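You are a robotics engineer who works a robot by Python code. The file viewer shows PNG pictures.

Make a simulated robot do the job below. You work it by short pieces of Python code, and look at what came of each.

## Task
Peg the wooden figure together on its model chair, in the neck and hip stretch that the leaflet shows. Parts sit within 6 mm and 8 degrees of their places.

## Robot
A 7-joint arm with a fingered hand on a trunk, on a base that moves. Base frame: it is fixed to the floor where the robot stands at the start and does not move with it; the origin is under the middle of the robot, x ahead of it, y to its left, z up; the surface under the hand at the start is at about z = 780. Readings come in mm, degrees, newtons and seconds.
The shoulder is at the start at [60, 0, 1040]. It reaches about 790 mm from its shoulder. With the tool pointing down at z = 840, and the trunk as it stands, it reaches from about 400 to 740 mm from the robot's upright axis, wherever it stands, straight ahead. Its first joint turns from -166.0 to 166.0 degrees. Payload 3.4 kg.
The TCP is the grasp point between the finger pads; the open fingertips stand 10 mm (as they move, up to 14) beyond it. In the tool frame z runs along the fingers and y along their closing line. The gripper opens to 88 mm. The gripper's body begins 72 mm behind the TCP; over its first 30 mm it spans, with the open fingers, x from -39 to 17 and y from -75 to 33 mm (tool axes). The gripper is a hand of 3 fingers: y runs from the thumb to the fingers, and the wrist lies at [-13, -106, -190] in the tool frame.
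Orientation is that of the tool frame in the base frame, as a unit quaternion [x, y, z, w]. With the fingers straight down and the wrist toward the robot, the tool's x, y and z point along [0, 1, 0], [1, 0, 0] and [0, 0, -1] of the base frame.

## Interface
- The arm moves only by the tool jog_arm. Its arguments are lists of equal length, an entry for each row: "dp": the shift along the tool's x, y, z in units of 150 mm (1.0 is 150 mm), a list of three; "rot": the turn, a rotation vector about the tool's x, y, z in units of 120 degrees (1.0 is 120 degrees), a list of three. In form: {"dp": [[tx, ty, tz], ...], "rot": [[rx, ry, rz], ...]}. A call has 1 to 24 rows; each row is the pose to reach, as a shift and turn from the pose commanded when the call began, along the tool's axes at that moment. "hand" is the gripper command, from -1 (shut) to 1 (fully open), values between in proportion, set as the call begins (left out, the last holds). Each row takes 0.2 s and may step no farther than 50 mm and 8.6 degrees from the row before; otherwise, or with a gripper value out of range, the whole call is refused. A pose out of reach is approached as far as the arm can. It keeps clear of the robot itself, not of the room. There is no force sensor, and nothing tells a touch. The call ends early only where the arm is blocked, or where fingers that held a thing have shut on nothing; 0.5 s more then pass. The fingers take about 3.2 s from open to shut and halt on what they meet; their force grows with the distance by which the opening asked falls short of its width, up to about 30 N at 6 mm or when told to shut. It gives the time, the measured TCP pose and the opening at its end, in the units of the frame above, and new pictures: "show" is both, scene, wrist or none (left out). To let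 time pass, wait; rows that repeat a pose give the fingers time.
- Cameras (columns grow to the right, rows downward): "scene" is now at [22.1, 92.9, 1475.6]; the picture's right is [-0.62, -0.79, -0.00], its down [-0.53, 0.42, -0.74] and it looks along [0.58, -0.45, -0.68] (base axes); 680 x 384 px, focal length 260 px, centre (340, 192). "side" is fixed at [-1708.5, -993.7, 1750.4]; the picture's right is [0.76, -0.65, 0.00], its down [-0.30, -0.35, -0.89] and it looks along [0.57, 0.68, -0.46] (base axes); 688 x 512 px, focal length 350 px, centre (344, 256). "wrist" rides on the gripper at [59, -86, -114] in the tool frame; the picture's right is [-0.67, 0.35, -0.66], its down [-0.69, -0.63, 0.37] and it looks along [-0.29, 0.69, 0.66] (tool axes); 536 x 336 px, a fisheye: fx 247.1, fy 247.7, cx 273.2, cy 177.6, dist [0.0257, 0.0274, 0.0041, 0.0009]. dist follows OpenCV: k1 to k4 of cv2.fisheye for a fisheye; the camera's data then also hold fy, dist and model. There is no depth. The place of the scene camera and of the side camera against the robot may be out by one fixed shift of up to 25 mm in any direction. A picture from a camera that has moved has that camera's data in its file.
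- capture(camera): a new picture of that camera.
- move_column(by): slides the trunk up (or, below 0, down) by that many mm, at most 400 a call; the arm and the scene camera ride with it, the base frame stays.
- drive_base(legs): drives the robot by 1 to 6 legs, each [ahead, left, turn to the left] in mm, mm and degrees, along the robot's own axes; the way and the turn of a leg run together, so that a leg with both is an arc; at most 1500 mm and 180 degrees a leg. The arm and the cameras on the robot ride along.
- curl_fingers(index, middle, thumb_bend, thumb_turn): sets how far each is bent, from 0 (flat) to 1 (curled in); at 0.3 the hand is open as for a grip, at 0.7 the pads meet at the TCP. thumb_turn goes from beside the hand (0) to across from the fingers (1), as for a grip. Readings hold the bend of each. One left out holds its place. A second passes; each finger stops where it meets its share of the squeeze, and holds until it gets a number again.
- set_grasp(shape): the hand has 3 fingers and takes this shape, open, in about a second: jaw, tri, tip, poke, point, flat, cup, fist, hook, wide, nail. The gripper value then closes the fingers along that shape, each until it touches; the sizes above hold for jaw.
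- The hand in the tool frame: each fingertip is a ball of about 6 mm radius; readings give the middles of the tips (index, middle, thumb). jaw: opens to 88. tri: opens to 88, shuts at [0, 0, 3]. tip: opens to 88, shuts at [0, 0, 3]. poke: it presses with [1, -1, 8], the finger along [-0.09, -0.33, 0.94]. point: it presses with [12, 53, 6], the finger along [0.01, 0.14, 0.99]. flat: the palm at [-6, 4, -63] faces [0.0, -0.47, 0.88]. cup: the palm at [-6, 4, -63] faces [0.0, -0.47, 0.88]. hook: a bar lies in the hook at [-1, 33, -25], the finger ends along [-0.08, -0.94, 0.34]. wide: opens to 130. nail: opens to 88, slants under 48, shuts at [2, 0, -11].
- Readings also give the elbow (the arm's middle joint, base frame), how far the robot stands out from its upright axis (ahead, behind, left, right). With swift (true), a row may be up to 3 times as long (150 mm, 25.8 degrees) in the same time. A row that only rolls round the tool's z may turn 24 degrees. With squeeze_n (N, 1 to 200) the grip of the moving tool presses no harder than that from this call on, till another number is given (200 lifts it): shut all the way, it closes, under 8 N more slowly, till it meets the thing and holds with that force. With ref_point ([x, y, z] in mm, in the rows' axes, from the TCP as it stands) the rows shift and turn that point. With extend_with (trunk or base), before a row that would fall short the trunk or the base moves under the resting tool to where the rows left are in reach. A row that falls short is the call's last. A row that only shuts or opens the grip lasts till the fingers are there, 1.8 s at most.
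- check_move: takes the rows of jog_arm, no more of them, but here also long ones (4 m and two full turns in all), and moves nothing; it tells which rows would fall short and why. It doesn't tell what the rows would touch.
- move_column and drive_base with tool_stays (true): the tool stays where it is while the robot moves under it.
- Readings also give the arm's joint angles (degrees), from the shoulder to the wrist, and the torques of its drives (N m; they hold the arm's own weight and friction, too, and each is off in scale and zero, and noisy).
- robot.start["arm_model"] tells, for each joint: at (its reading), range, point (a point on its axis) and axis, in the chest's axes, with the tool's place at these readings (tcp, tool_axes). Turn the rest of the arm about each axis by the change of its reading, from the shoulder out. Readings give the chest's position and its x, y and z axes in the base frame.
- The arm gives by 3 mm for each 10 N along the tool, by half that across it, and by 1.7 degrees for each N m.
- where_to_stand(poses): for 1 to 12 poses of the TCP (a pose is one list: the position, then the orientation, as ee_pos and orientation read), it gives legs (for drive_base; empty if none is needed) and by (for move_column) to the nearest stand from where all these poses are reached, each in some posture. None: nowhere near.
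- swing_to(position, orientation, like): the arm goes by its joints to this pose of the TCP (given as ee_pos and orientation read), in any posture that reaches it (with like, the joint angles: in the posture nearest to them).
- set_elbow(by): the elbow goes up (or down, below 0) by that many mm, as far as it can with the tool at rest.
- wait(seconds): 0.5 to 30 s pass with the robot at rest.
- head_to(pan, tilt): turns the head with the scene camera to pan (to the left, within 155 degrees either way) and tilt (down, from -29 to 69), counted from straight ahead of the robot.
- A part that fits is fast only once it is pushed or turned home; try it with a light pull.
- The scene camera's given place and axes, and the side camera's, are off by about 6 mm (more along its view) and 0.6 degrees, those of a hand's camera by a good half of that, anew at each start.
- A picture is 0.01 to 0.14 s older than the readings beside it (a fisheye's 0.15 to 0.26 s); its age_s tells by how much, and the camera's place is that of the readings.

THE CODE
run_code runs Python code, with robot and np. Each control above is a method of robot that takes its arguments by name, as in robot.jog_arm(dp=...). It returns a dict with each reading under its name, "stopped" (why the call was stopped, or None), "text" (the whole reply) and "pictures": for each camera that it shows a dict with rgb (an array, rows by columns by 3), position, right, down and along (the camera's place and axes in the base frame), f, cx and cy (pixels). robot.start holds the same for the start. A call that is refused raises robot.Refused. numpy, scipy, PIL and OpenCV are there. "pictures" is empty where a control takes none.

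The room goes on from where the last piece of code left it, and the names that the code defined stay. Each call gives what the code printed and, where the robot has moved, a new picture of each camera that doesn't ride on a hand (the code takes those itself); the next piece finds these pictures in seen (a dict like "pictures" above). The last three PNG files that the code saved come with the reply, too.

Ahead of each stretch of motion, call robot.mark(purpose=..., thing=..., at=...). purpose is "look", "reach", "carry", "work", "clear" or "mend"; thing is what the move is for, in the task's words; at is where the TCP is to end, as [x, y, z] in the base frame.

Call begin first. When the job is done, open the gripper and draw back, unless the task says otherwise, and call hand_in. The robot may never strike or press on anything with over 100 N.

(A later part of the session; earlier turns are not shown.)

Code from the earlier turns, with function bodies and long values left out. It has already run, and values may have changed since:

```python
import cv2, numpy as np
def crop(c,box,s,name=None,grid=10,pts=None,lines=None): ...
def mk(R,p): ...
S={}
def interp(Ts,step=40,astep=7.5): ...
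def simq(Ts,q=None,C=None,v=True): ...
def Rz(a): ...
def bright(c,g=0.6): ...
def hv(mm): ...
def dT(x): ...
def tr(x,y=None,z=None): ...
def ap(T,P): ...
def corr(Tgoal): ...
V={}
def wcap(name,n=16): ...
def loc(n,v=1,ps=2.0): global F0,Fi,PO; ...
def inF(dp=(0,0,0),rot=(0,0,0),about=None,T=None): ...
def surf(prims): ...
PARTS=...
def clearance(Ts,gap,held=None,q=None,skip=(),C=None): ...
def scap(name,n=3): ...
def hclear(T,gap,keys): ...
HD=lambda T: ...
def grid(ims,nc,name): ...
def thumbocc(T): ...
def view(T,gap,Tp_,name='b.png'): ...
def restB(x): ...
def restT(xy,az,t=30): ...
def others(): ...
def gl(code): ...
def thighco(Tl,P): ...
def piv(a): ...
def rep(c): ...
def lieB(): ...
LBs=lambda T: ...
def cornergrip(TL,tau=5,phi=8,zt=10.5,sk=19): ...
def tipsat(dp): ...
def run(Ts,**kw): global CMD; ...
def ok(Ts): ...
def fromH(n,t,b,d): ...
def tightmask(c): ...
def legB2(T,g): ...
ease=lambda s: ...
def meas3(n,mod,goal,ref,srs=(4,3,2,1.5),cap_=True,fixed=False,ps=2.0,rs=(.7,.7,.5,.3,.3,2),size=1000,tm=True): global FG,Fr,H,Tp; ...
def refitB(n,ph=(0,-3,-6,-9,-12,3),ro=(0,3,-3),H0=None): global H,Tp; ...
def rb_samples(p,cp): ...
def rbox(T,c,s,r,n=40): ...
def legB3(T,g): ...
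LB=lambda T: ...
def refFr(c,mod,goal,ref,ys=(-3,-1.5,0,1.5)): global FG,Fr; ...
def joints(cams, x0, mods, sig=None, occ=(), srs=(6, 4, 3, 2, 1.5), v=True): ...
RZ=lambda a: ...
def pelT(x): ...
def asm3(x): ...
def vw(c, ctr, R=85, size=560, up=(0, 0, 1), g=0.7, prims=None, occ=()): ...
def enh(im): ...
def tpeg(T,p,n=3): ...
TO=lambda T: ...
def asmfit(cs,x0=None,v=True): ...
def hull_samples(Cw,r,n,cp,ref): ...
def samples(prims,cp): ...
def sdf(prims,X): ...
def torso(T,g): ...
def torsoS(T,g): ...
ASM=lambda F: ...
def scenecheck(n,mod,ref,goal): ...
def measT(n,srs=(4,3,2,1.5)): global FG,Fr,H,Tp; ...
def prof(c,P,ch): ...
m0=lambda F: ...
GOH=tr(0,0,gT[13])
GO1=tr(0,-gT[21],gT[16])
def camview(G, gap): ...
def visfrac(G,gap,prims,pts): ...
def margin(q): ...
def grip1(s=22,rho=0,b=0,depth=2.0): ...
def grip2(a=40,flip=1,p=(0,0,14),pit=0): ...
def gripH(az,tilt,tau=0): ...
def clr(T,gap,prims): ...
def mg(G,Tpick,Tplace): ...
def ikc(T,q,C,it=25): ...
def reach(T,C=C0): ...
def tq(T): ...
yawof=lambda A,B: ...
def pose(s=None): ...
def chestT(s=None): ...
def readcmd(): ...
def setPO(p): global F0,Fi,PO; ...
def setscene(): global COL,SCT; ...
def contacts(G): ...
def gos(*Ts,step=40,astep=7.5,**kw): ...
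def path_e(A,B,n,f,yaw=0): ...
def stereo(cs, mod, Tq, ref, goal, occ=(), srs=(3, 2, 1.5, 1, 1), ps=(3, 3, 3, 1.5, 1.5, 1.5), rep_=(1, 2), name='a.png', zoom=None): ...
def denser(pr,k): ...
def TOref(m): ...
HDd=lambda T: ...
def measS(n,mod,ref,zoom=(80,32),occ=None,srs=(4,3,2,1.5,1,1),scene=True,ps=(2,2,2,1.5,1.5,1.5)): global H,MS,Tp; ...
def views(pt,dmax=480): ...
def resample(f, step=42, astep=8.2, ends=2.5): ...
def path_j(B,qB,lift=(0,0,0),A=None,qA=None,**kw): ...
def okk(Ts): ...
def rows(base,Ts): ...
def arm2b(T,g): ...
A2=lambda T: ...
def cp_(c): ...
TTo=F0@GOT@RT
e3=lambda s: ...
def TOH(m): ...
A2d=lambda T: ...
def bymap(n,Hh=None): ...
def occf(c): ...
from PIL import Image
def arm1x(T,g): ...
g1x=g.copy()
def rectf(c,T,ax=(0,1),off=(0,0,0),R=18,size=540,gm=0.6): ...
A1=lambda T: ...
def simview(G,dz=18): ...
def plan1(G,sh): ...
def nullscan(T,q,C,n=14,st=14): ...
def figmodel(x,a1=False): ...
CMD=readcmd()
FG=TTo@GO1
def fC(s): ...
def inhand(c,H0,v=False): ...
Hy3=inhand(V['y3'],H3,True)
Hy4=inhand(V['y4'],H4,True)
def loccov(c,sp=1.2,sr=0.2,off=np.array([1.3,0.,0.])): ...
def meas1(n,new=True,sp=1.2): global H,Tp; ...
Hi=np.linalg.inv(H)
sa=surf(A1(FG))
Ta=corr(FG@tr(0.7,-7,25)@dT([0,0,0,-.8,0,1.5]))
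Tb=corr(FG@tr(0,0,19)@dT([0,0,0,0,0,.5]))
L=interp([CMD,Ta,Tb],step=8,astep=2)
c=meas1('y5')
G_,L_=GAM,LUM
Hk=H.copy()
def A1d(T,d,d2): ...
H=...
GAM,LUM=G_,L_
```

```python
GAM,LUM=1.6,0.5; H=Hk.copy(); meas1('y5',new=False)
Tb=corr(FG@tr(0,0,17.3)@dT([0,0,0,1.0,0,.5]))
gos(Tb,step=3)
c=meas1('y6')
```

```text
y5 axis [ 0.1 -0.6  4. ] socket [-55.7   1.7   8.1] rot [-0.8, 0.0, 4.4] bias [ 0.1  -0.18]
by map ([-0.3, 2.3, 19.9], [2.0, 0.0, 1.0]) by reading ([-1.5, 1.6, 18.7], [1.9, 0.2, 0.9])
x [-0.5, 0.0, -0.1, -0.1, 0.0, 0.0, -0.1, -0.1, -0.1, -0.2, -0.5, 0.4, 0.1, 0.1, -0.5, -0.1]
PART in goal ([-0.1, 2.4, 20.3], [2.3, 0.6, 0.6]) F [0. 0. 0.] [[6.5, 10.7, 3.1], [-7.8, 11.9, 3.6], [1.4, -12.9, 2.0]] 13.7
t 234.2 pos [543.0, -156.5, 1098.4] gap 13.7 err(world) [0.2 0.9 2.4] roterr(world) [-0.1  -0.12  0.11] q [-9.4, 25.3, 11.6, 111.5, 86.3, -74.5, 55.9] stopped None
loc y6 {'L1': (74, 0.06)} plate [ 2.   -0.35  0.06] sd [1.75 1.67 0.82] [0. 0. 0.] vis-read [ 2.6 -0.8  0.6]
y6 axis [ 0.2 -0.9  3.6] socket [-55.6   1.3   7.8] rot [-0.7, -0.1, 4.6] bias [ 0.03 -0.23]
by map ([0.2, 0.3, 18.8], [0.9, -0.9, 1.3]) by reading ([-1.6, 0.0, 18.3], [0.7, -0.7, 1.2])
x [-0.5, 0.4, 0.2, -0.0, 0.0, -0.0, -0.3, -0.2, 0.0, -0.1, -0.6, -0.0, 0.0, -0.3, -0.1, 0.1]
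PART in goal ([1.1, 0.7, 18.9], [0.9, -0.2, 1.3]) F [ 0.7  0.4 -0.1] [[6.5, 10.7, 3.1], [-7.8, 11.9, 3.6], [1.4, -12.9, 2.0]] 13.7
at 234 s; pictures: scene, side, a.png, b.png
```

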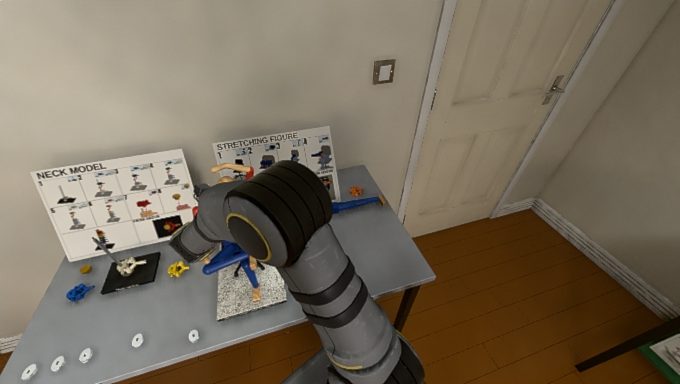

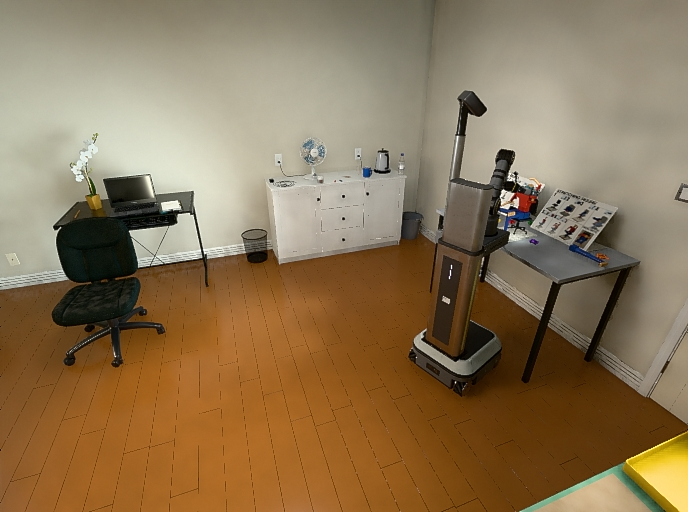

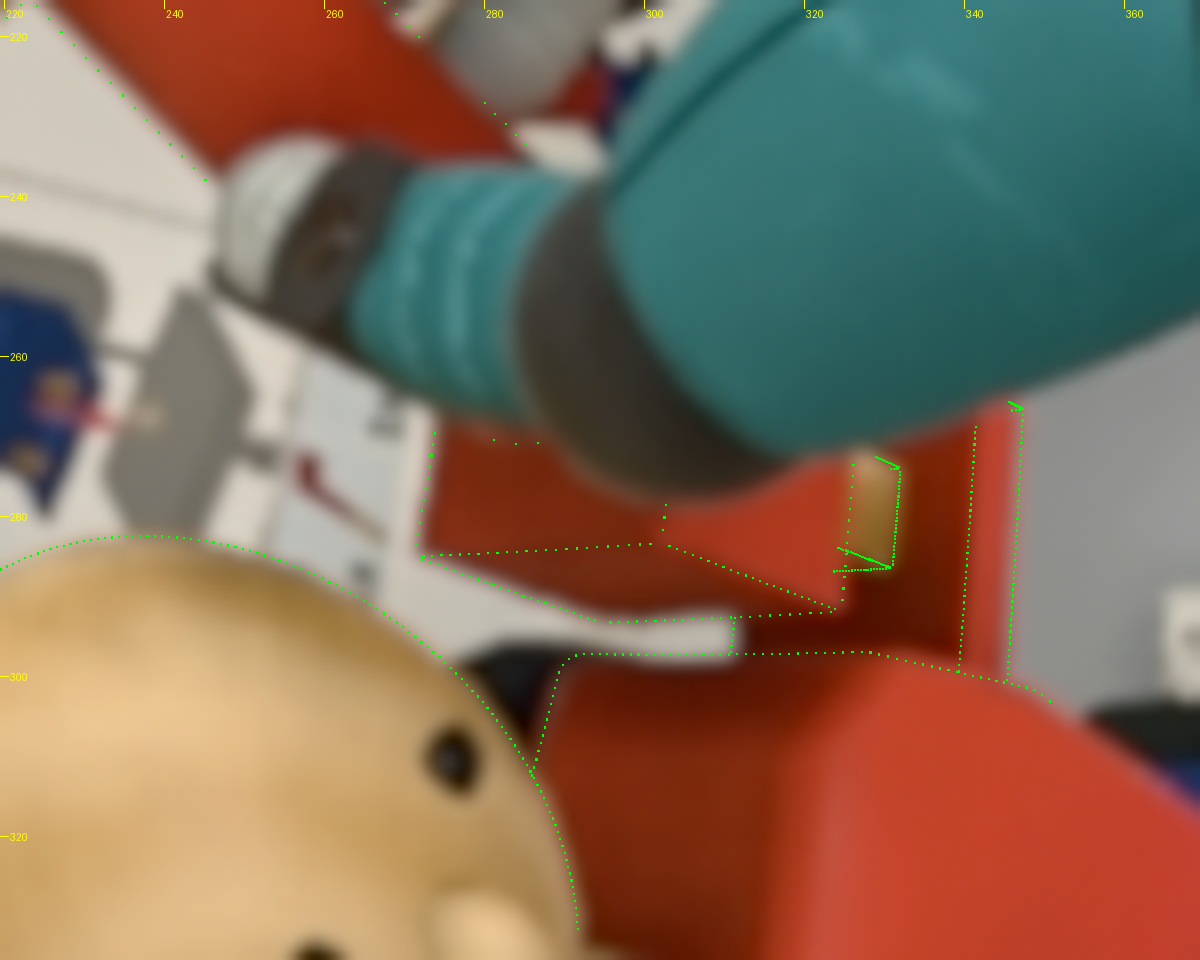

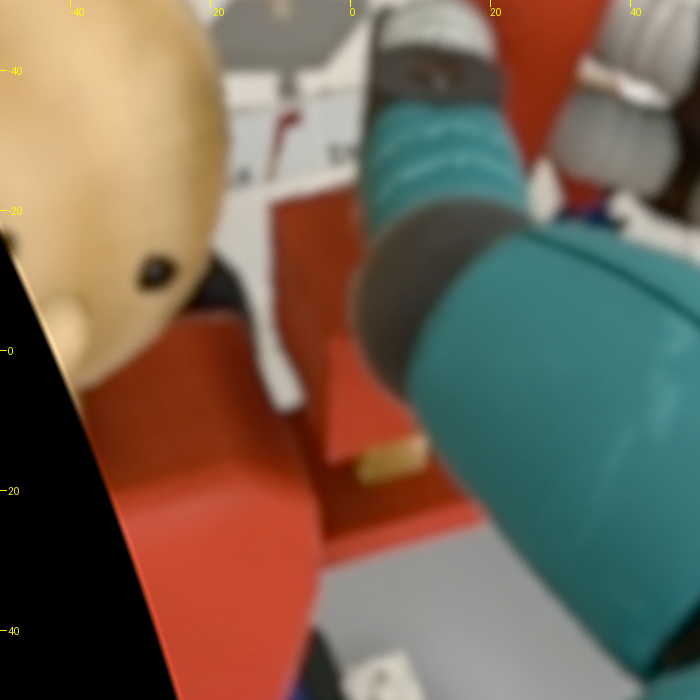

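```python
SF=dict(S)
run([inF((-.9,-.6,-1.2)),inF((-.9,-.6,-3)),inF((-.9,-.6,-4.8)),inF((-.9,-.6,-6.5))]+[inF((-.9,-.6,-6.5))]*3)
c=meas1('y7')
```

```text
t 235.7 pos [543.3, -157.4, 1090.9] gap 13.7 err(world) [1.5 0.3 1.4] roterr(world) [-0.06  0.01  0.29] q [-9.5, 26.3, 11.4, 111.7, 85.8, -74.6, 57.1] stopped None
loc y7 {'L1': (65, 0.07)} plate [ 2.   -0.35  0.06] sd [1.74 1.72 0.81] [0. 0. 0.] vis-read [ 1.7 -0.8  1.1]
y7 axis [ 0.2 -0.8  3.7] socket [-55.8   1.1   6.7] rot [-0.3, 1.0, 4.7] bias [ 0.06 -0.17]
by map ([-1.1, -0.5, 11.6], [1.2, 0.4, 1.4]) by reading ([-2.2, -0.5, 10.8], [1.1, 0.6, 1.5])
x [-0.6, 0.5, 0.1, -0.1, 0.0, 0.0, -0.4, -0.2, -0.1, -0.0, -0.3, 0.4, 0.0, 0.0, -0.2, 0.2]
PART in goal ([-0.3, 0.2, 11.8], [1.2, 0.7, 1.0]) F [ 0.2 -0.1 -0.1] [[6.5, 10.7, 3.1], [-7.8, 11.9, 3.6], [1.4, -12.9, 2.0]] 13.7
at 236 s; pictures: scene, side, a.png, b.png
```

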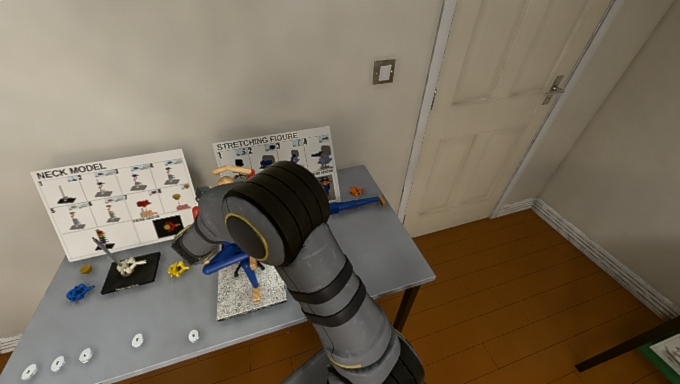

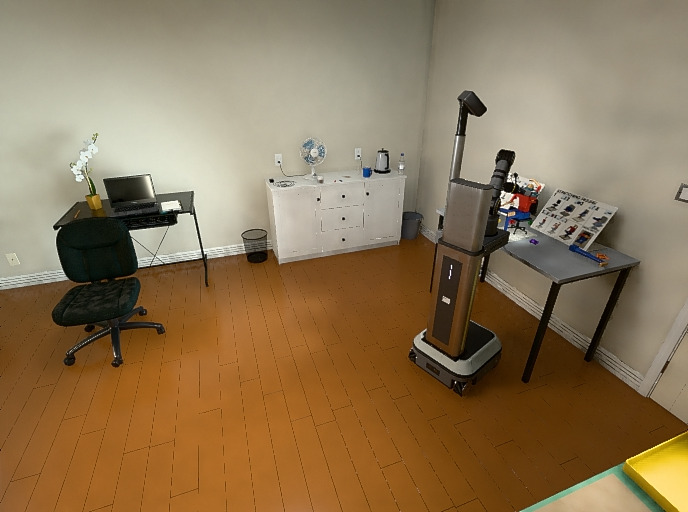

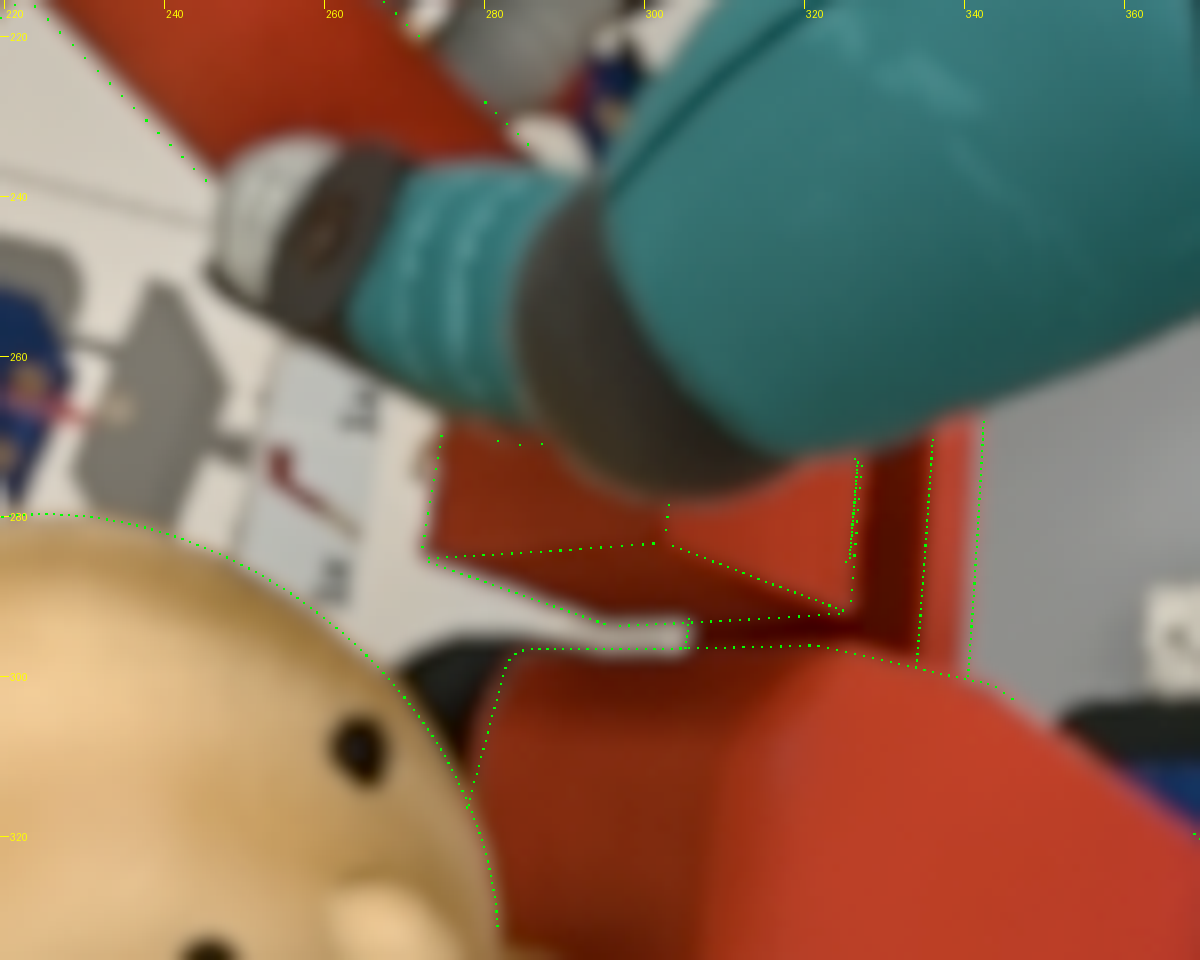

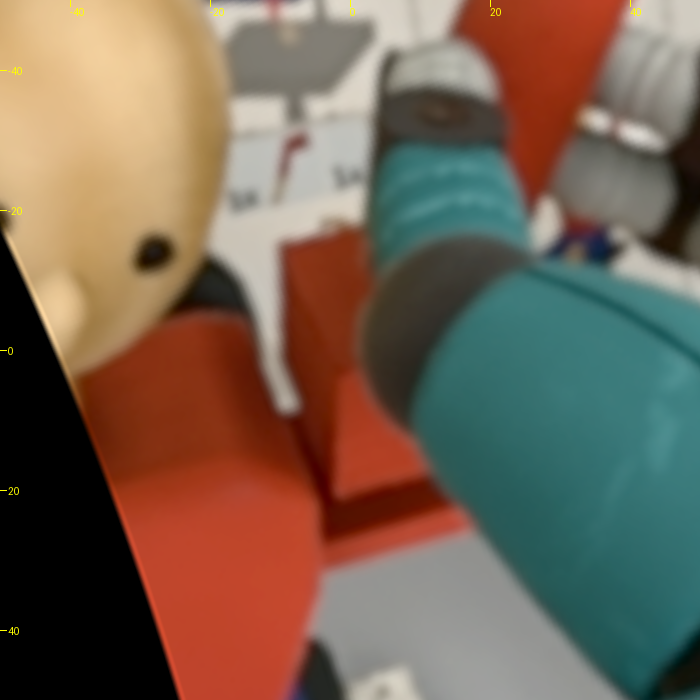

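```python
robot.mark(purpose='work',thing='the raised arm of the figure, onto its shoulder peg',at=inF((-.6,.3,-14))[:3,3].round(1).tolist())
L=[inF((-.6,.3,-d)) for d in(1.5,3.5,5.5,7.5,9.5)]
run(L+[L[-1]]*3)
c=meas1('y8')
```

```text
t 237.4 pos [541.6, -156.6, 1080.8] gap 13.7 err(world) [0.3 0.6 0.8] roterr(world) [-0.18 -0.09  0.03] q [-9.8, 27.6, 11.3, 112.0, 85.3, -74.9, 58.7] stopped None
loc y8 {'L1': (34, 0.08)} plate [ 2.   -0.35  0.06] sd [1.74 1.83 1.15] [0. 0. 0.] vis-read [2.3 0.2 1.2]
y8 axis [-0.5  0.3  5.3] socket [-56.5   2.4   7.9] rot [-0.5, 1.7, 3.8] bias [0.71 0.05]
by map ([-1.4, -0.8, 0.7], [0.9, 1.1, 0.5]) by reading ([-2.8, -1.6, -0.5], [0.8, 1.2, 0.4])
x [-0.7, 0.0, -0.1, -0.1, 0.0, 0.1, -0.2, -0.1, -0.3, -0.1, -0.3, 0.3, 0.1, -0.2, -0.2, -0.2]
PART in goal ([-1.1, -0.4, 1.3], [1.0, 1.4, 0.1]) F [ 0.5 -0.1  0.2] [[6.5, 10.7, 3.1], [-7.8, 11.9, 3.6], [1.4, -12.9, 2.0]] 13.7
at 237 s; pictures: scene, side, a.png, b.png
```

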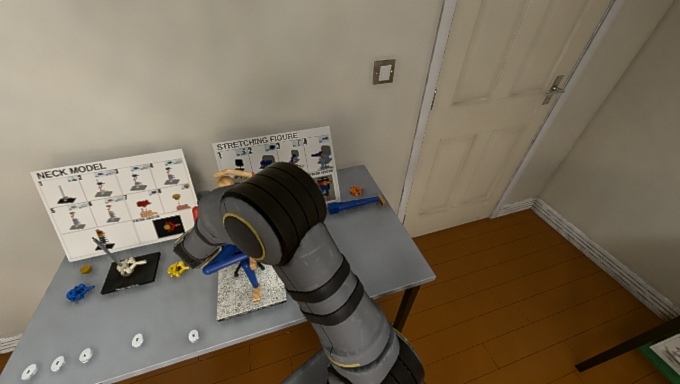

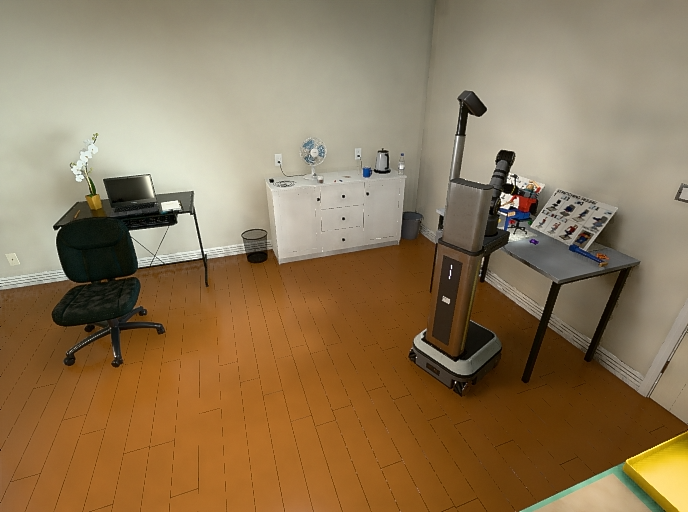

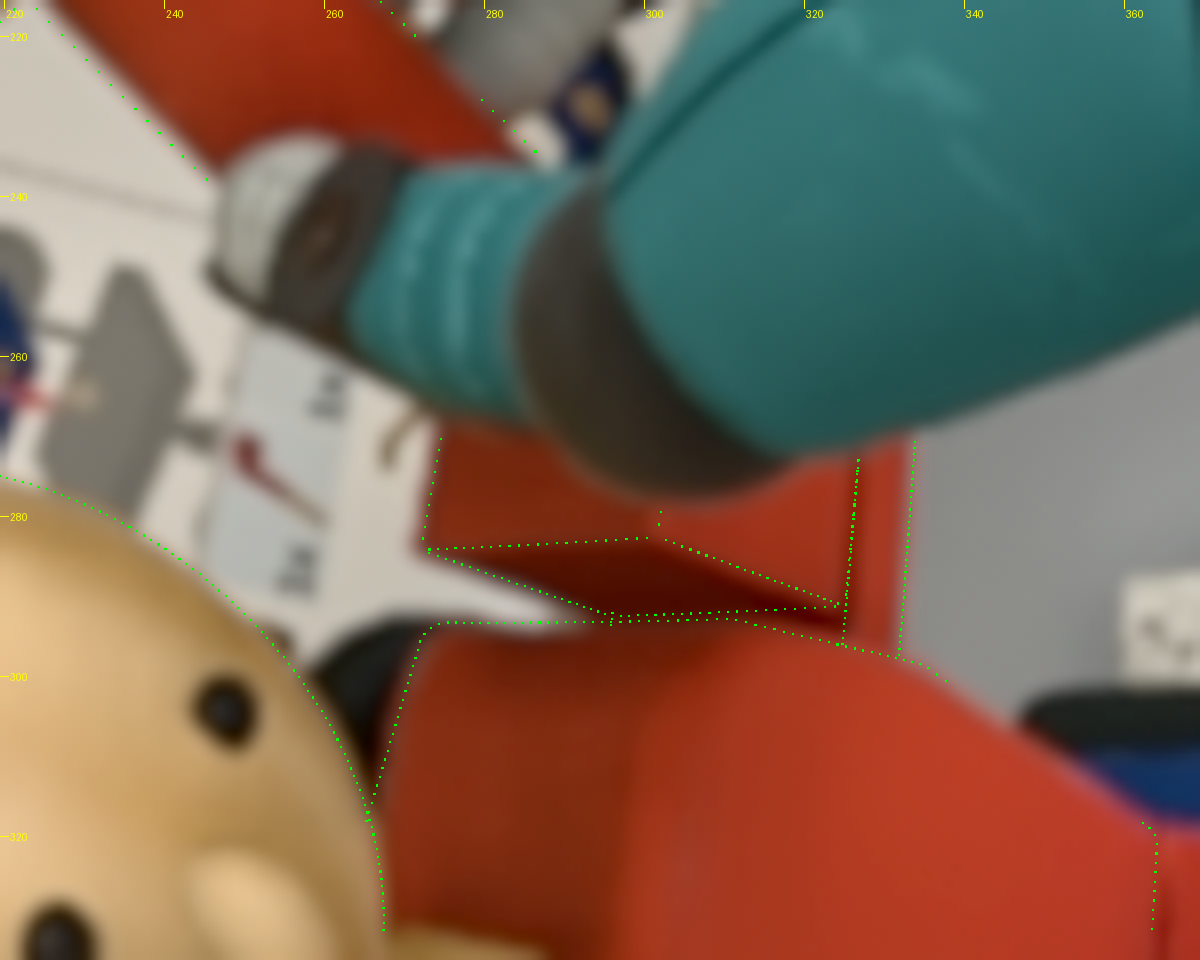

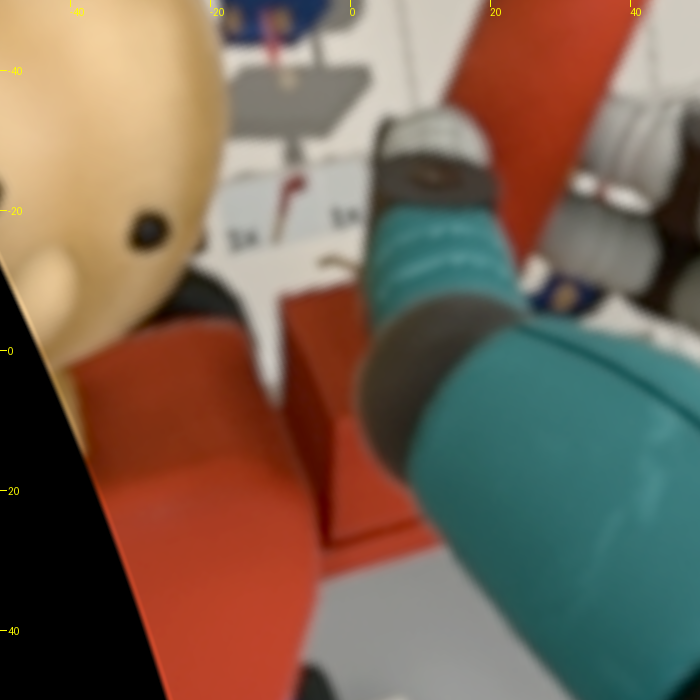

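```python
H=V['y7']['H'].copy()
L=[inF((0,0,-d)) for d in(1.3,2.6,3.8)]
run(L+[L[-1]]*3)
c=meas1('y9')
Image.fromarray(c['rgb']).resize((1072,672),Image.LANCZOS).save('w.png')
```

```text
t 238.7 pos [542.6, -156.5, 1078.4] gap 13.9 err(world) [1.3 0.7 2.2] roterr(world) [-0.18 -0.17  0.01] q [-9.9, 28.1, 11.2, 112.0, 85.1, -75.0, 59.3] stopped None
loc y9 {'L1': (35, 0.07)} plate [ 2.   -0.35  0.06] sd [1.73 1.76 1.06] [0. 0. 0.] vis-read [1.7 0.3 1. ]
y9 axis [ 1.6 -0.9  3.8] socket [-54.2   1.    9.2] rot [-0.4, -1.4, 4.7] bias [-0.11 -0.21]
by map ([0.4, 0.1, 0.6], [1.0, -2.2, 1.3]) by reading ([-0.3, -0.4, -0.4], [0.9, -2.0, 1.2])
x [-0.4, 0.1, -0.6, -0.1, 0.0, -0.0, 0.2, -0.4, -0.1, -0.0, -0.3, 0.0, 0.0, -0.2, 0.2, -0.4]
PART in goal ([0.1, 0.8, 1.1], [1.0, -1.8, 1.2]) F [ 1.9 -0.6  3.2] [[6.5, 10.7, 3.1], [-7.8, 11.9, 3.6], [1.9, -13.3, 2.1]] 13.9
at 239 s; pictures: scene, side, a.png, b.png, w.png
```

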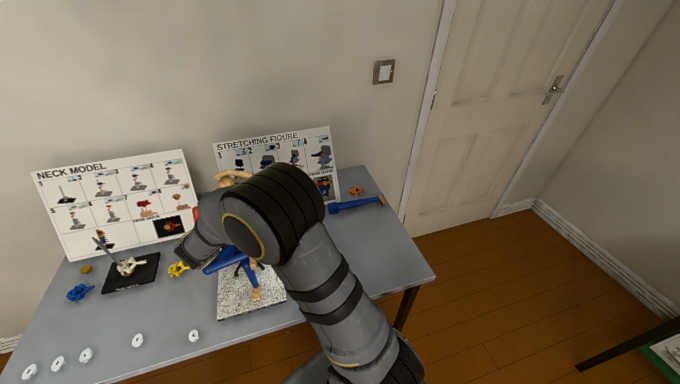

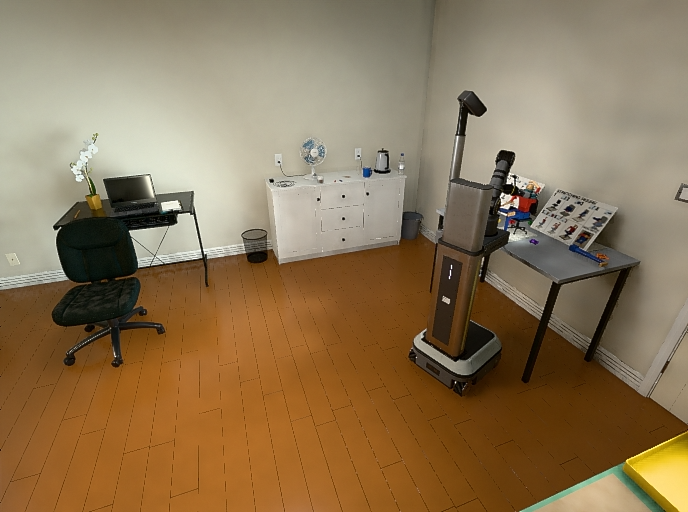

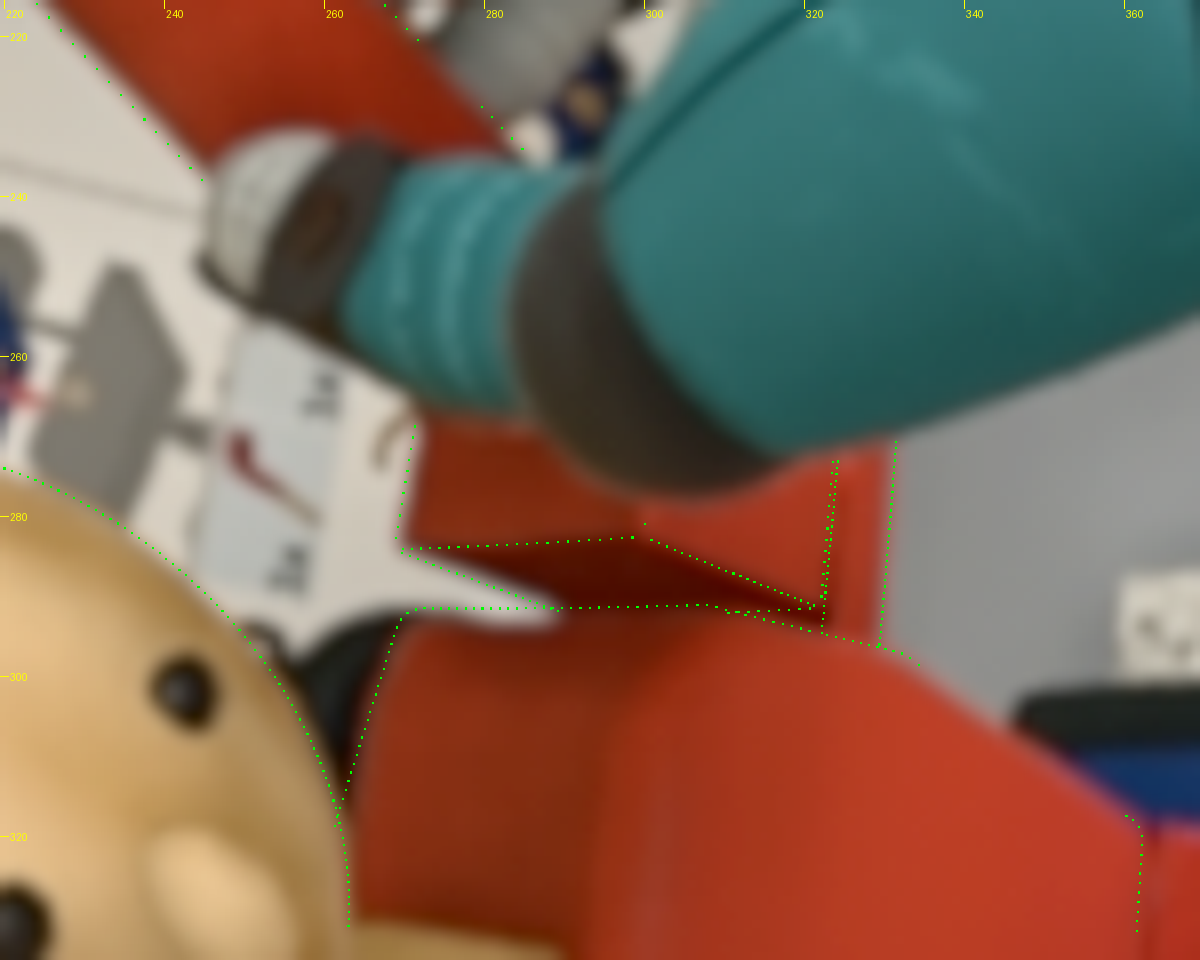

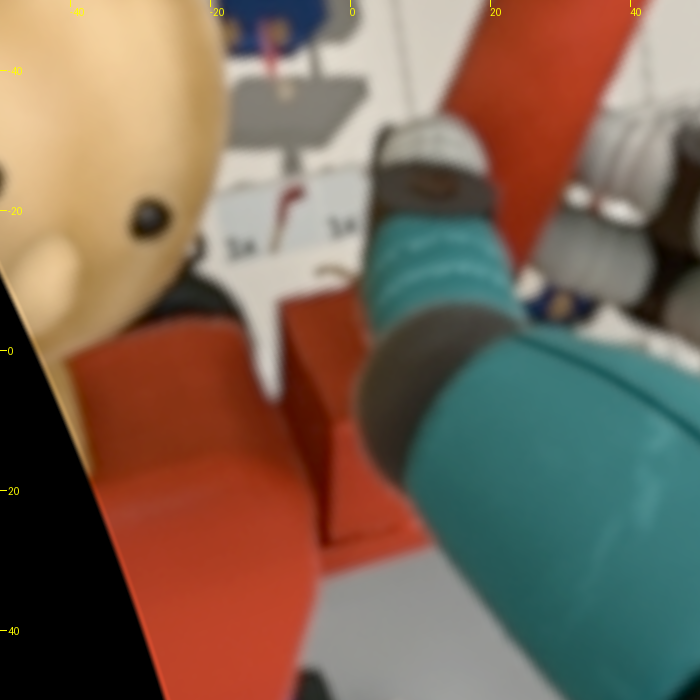

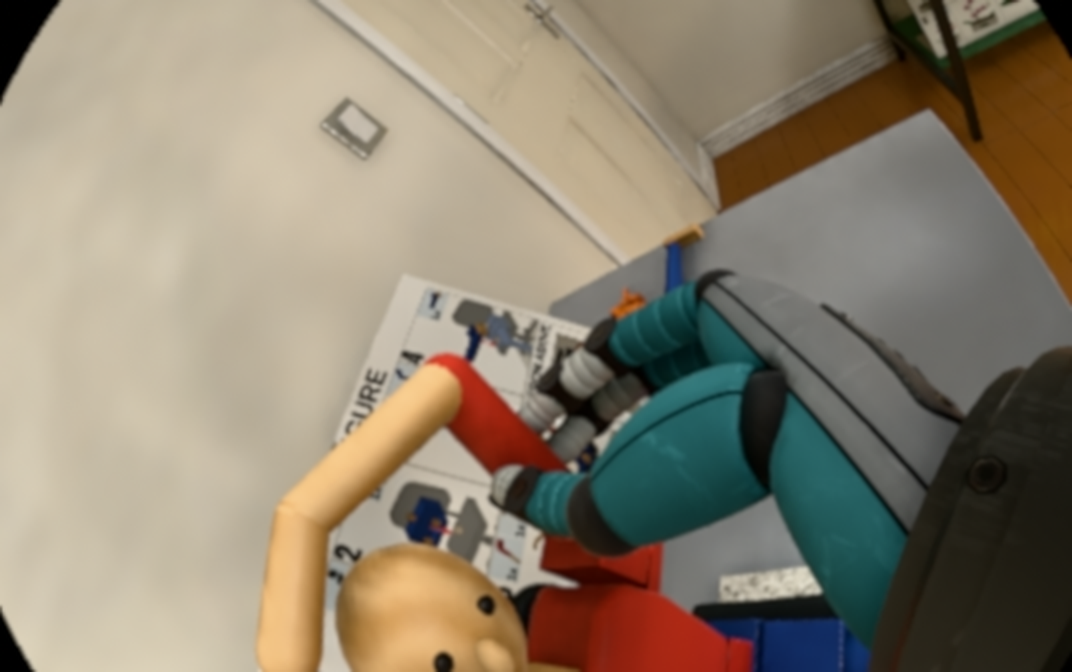

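```python
PARTS['arm1']=lambda:A1(TTo@GO1)
Tv=FG@np.linalg.inv(V['y7']['H'])
for d,y in[(0,0),(8,0),(16,.5),(26,2),(38,5),(50,9),(62,14)]: print(d,hclear(Tv@tr(0,y,-d),31,['arm1','head','torso','legB','arm2']))
A_=inF((.4,0,1.8)); Lr=[A_@tr(0,y,-d) for d,y in[(3,0),(9,0),(17,.5),(27,2),(38,5),(49,9),(57,12),(60,13)]]
okk([A_]+Lr); simq(Lr)
```

```text
0 arm1:3(2) head:4(11) torso:26(1) legB:86(27) arm2:73(20)
8 arm1:5(2) head:8(11) torso:27(1) legB:87(27) arm2:80(20)
16 arm1:9(2) head:12(2) torso:27(1) legB:87(26) arm2:84(12)
26 arm1:16(2) head:17(2) torso:28(1) legB:87(26) arm2:89(11)
38 arm1:25(2) head:26(2) torso:35(1) legB:88(26) arm2:96(11)
50 arm1:36(2) head:36(2) torso:46(1) legB:89(26) arm2:104(2)
62 arm1:47(2) head:48(2) torso:55(2) legB:91(26) arm2:113(2)
9 every row is in reach
q [-12.  20.  14. 125.  89. -78.  64.] worst 0.0001
at 239 s; pictures: scene, side
```

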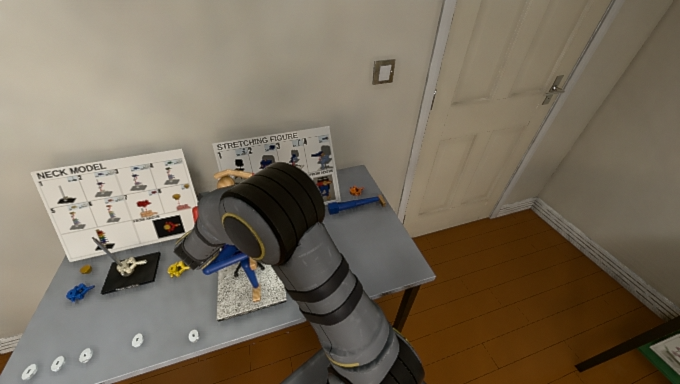

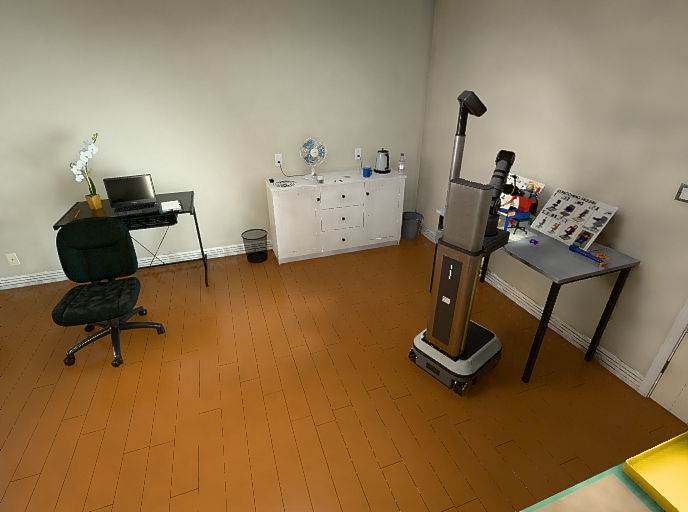

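```python
print([hclear(Tv@tr(0,0,-d),31,['head']) for d in(16,26,38,50)])
Lr=[A_@tr(0,0,-d) for d in(3,10,20,32,45,57,65,68)]
robot.mark(purpose='clear',thing='the raised arm of the figure',at=Lr[-1][:3,3].round(1).tolist())
run([A_]*5,hand=hv(31)); print(S['fingertips'])
assert S['finger_gap']>27
run(Lr+[Lr[-1]]*2)
c=wcap('y10'); tightmask(c); loc('y10',ps=1e-3)
Image.fromarray(c['rgb']).resize((1072,672),Image.LANCZOS).save('w.png')
vw(c,ap(FG,[0,25,45]),R=85,size=800).save('b.png')
```

```text
['head:12(2)', 'head:16(2)', 'head:22(2)', 'head:30(2)']
t 239.9 pos [543.0, -156.8, 1078.8] gap 29.8 err(world) [1.3 0.5 0.8] roterr(world) [-0.18 -0.09  0.03] q [-9.8, 27.9, 11.2, 112.0, 85.2, -74.8, 59.0] stopped None
[[5.1, 20.6, 3.2], [-9.7, 20.4, 2.5], [1.5, -21.5, 1.7]]
t 241.9 pos [477.6, -134.7, 1082.6] gap 31.1 err(world) [-0.6 -1.  -0.5] roterr(world) [-0.18 -0.09  0.03] q [-13.4, 19.4, 14.7, 124.7, 90.3, -79.4, 63.7] stopped None
loc y10 {'L1': (71, 0.1)} plate [ 2.   -0.35  0.06] sd [1.72 1.83 0.91] [0. 0. 0.] vis-read [2.1 0.8 1.2]
at 242 s; pictures: scene, side, w.png, b.png
```

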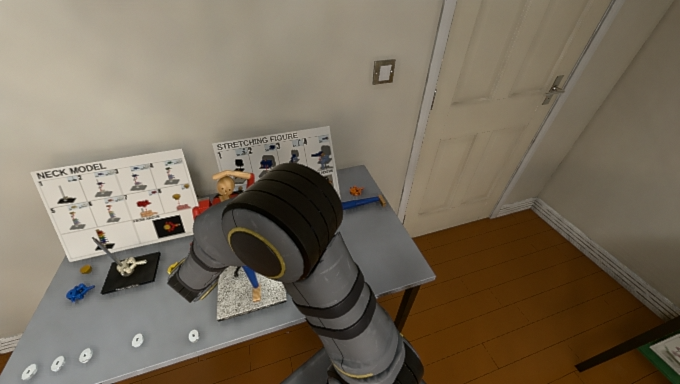

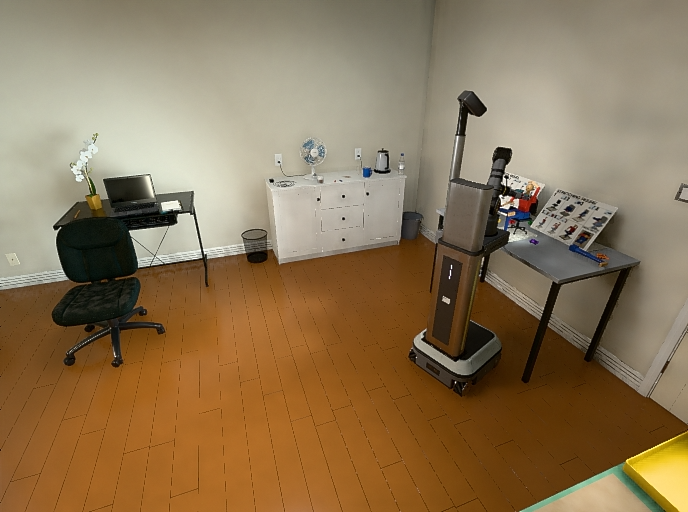

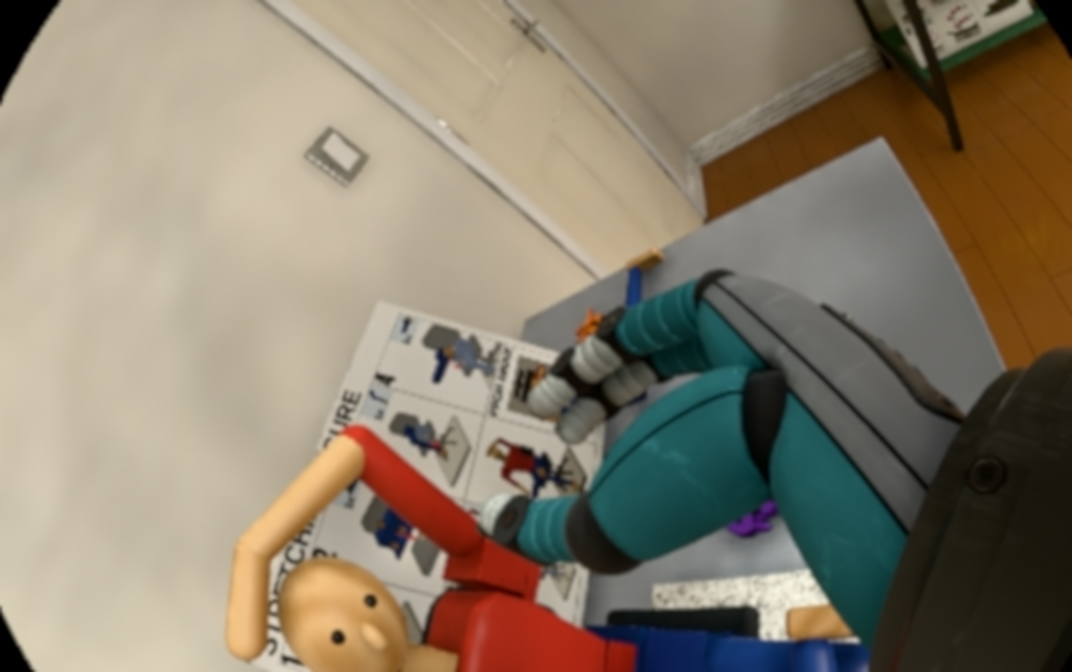

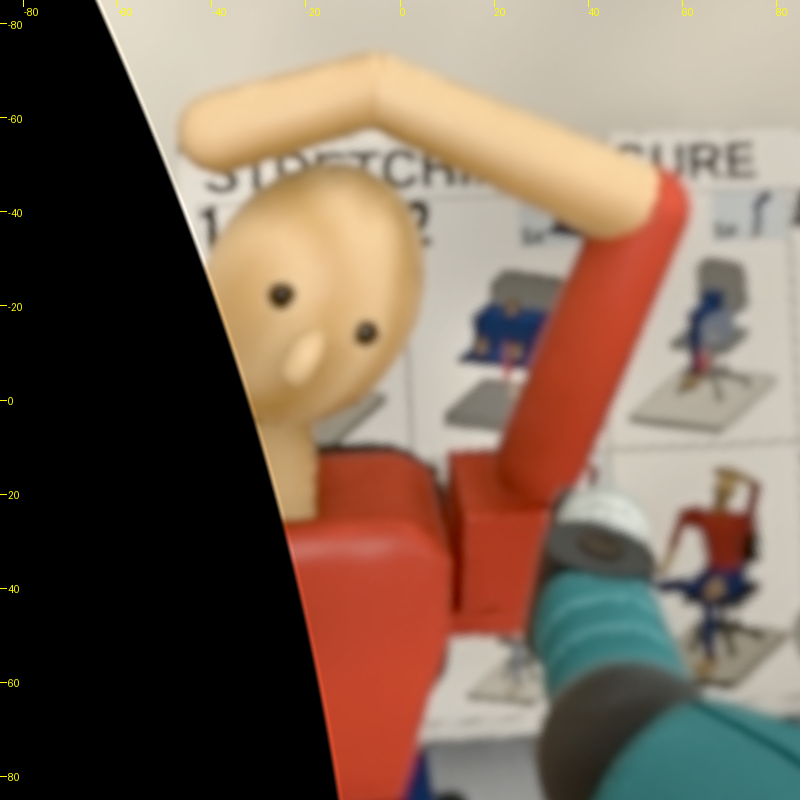

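```python
sh_=np.array(S['chest position'])+[60,0,0]
def fZ(s): return tr(0,0,25*s)@tr(sh_)@mk(Rz(-32*s),[0,0,0])@tr(-sh_)@CMD
Pz=resample(fZ,step=36); print(okk(Pz)); clearance(Pz,70)
```

```text
10 every row is in reach
True
0 [ 478 -143 1084] [-13  19  14 125  91 -79  63]  hand2-head 41 | arm13-legB 142
1 [ 476 -162 1086] [-11  19  13 125  91 -79  63]  hand2-head 44 | arm13-legB 136
2 [ 473 -189 1089] [ -9  18  11 125  92 -78  63]  hand2-arm1 37 | arm13-legB 128
3 [ 466 -221 1092] [ -7  17   9 125  92 -78  62]  hand2-arm1 45 | arm13-legB 122
4 [ 458 -252 1096] [ -4  17   7 125  93 -77  61]  hand2-arm1 68 | arm13-head 114
5 [ 447 -283 1099] [ -2  16   5 124  93 -77  61]  hand12-arm1 97 | arm13-head 107
6 [ 433 -312 1102] [  0  16   3 124  94 -76  60]  hand15-torso 101 | arm13-head 104
7 [ 420 -337 1105] [  2  15   2 124  94 -76  59]  hand16-torso 108 | arm13-head 105
8 [ 410 -353 1107] [  4  15   0 124  94 -76  59]  hand16-torso 107 | arm13-head 108
9 [ 405 -361 1108] [  5  15   0 124  95 -76  59]  hand16-torso 106 | arm13-head 109
at 242 s; pictures: scene, side
```

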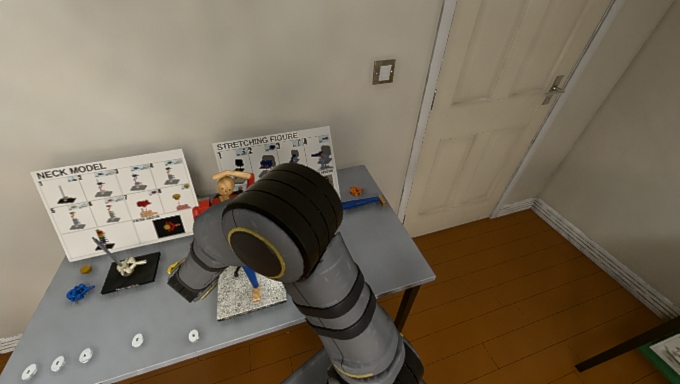

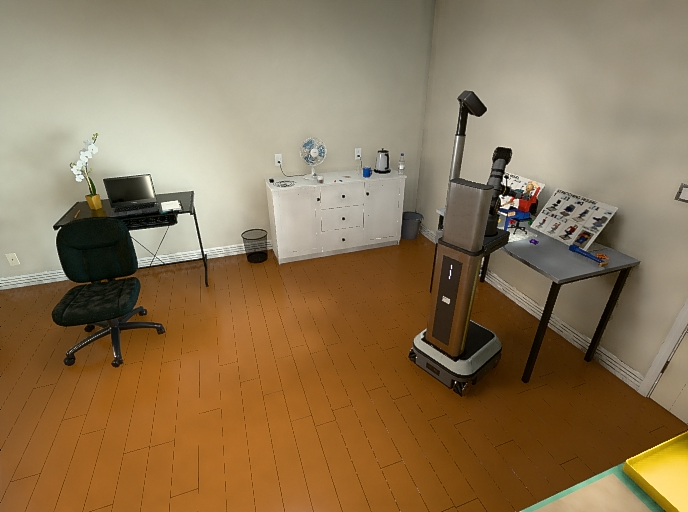

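```python
def fZ(s): return tr(0,0,20*s)@tr(sh_)@mk(Rz(-44*s),[0,0,0])@tr(-sh_)@CMD@tr(0,0,-20*(1-(1-s)**3))
Pz=resample(fZ,step=38); assert okk(Pz)
robot.mark(purpose='clear',thing='the finished figure',at=Pz[-1][:3,3].round(1).tolist())
run(Pz,hand=1)
s=scap('fin',24)
crop(s,(160,150,320,330),6,grid=20).save('a.png')
Image.fromarray(s['rgb'].astype(np.uint8)).resize((1360,768),Image.LANCZOS).save('s.png')
```

```text
11 every row is in reach
t 244.7 pos [339.3, -412.7, 1104.6] gap 83.1 err(world) [ 0.6 -0.4 -0. ] roterr(world) [-0.16 -0.17 -0.08] q [8.9, 13.2, -5.5, 127.5, 96.7, -76.4, 60.7] stopped None
at 245 s; pictures: scene, side, a.png, s.png
```

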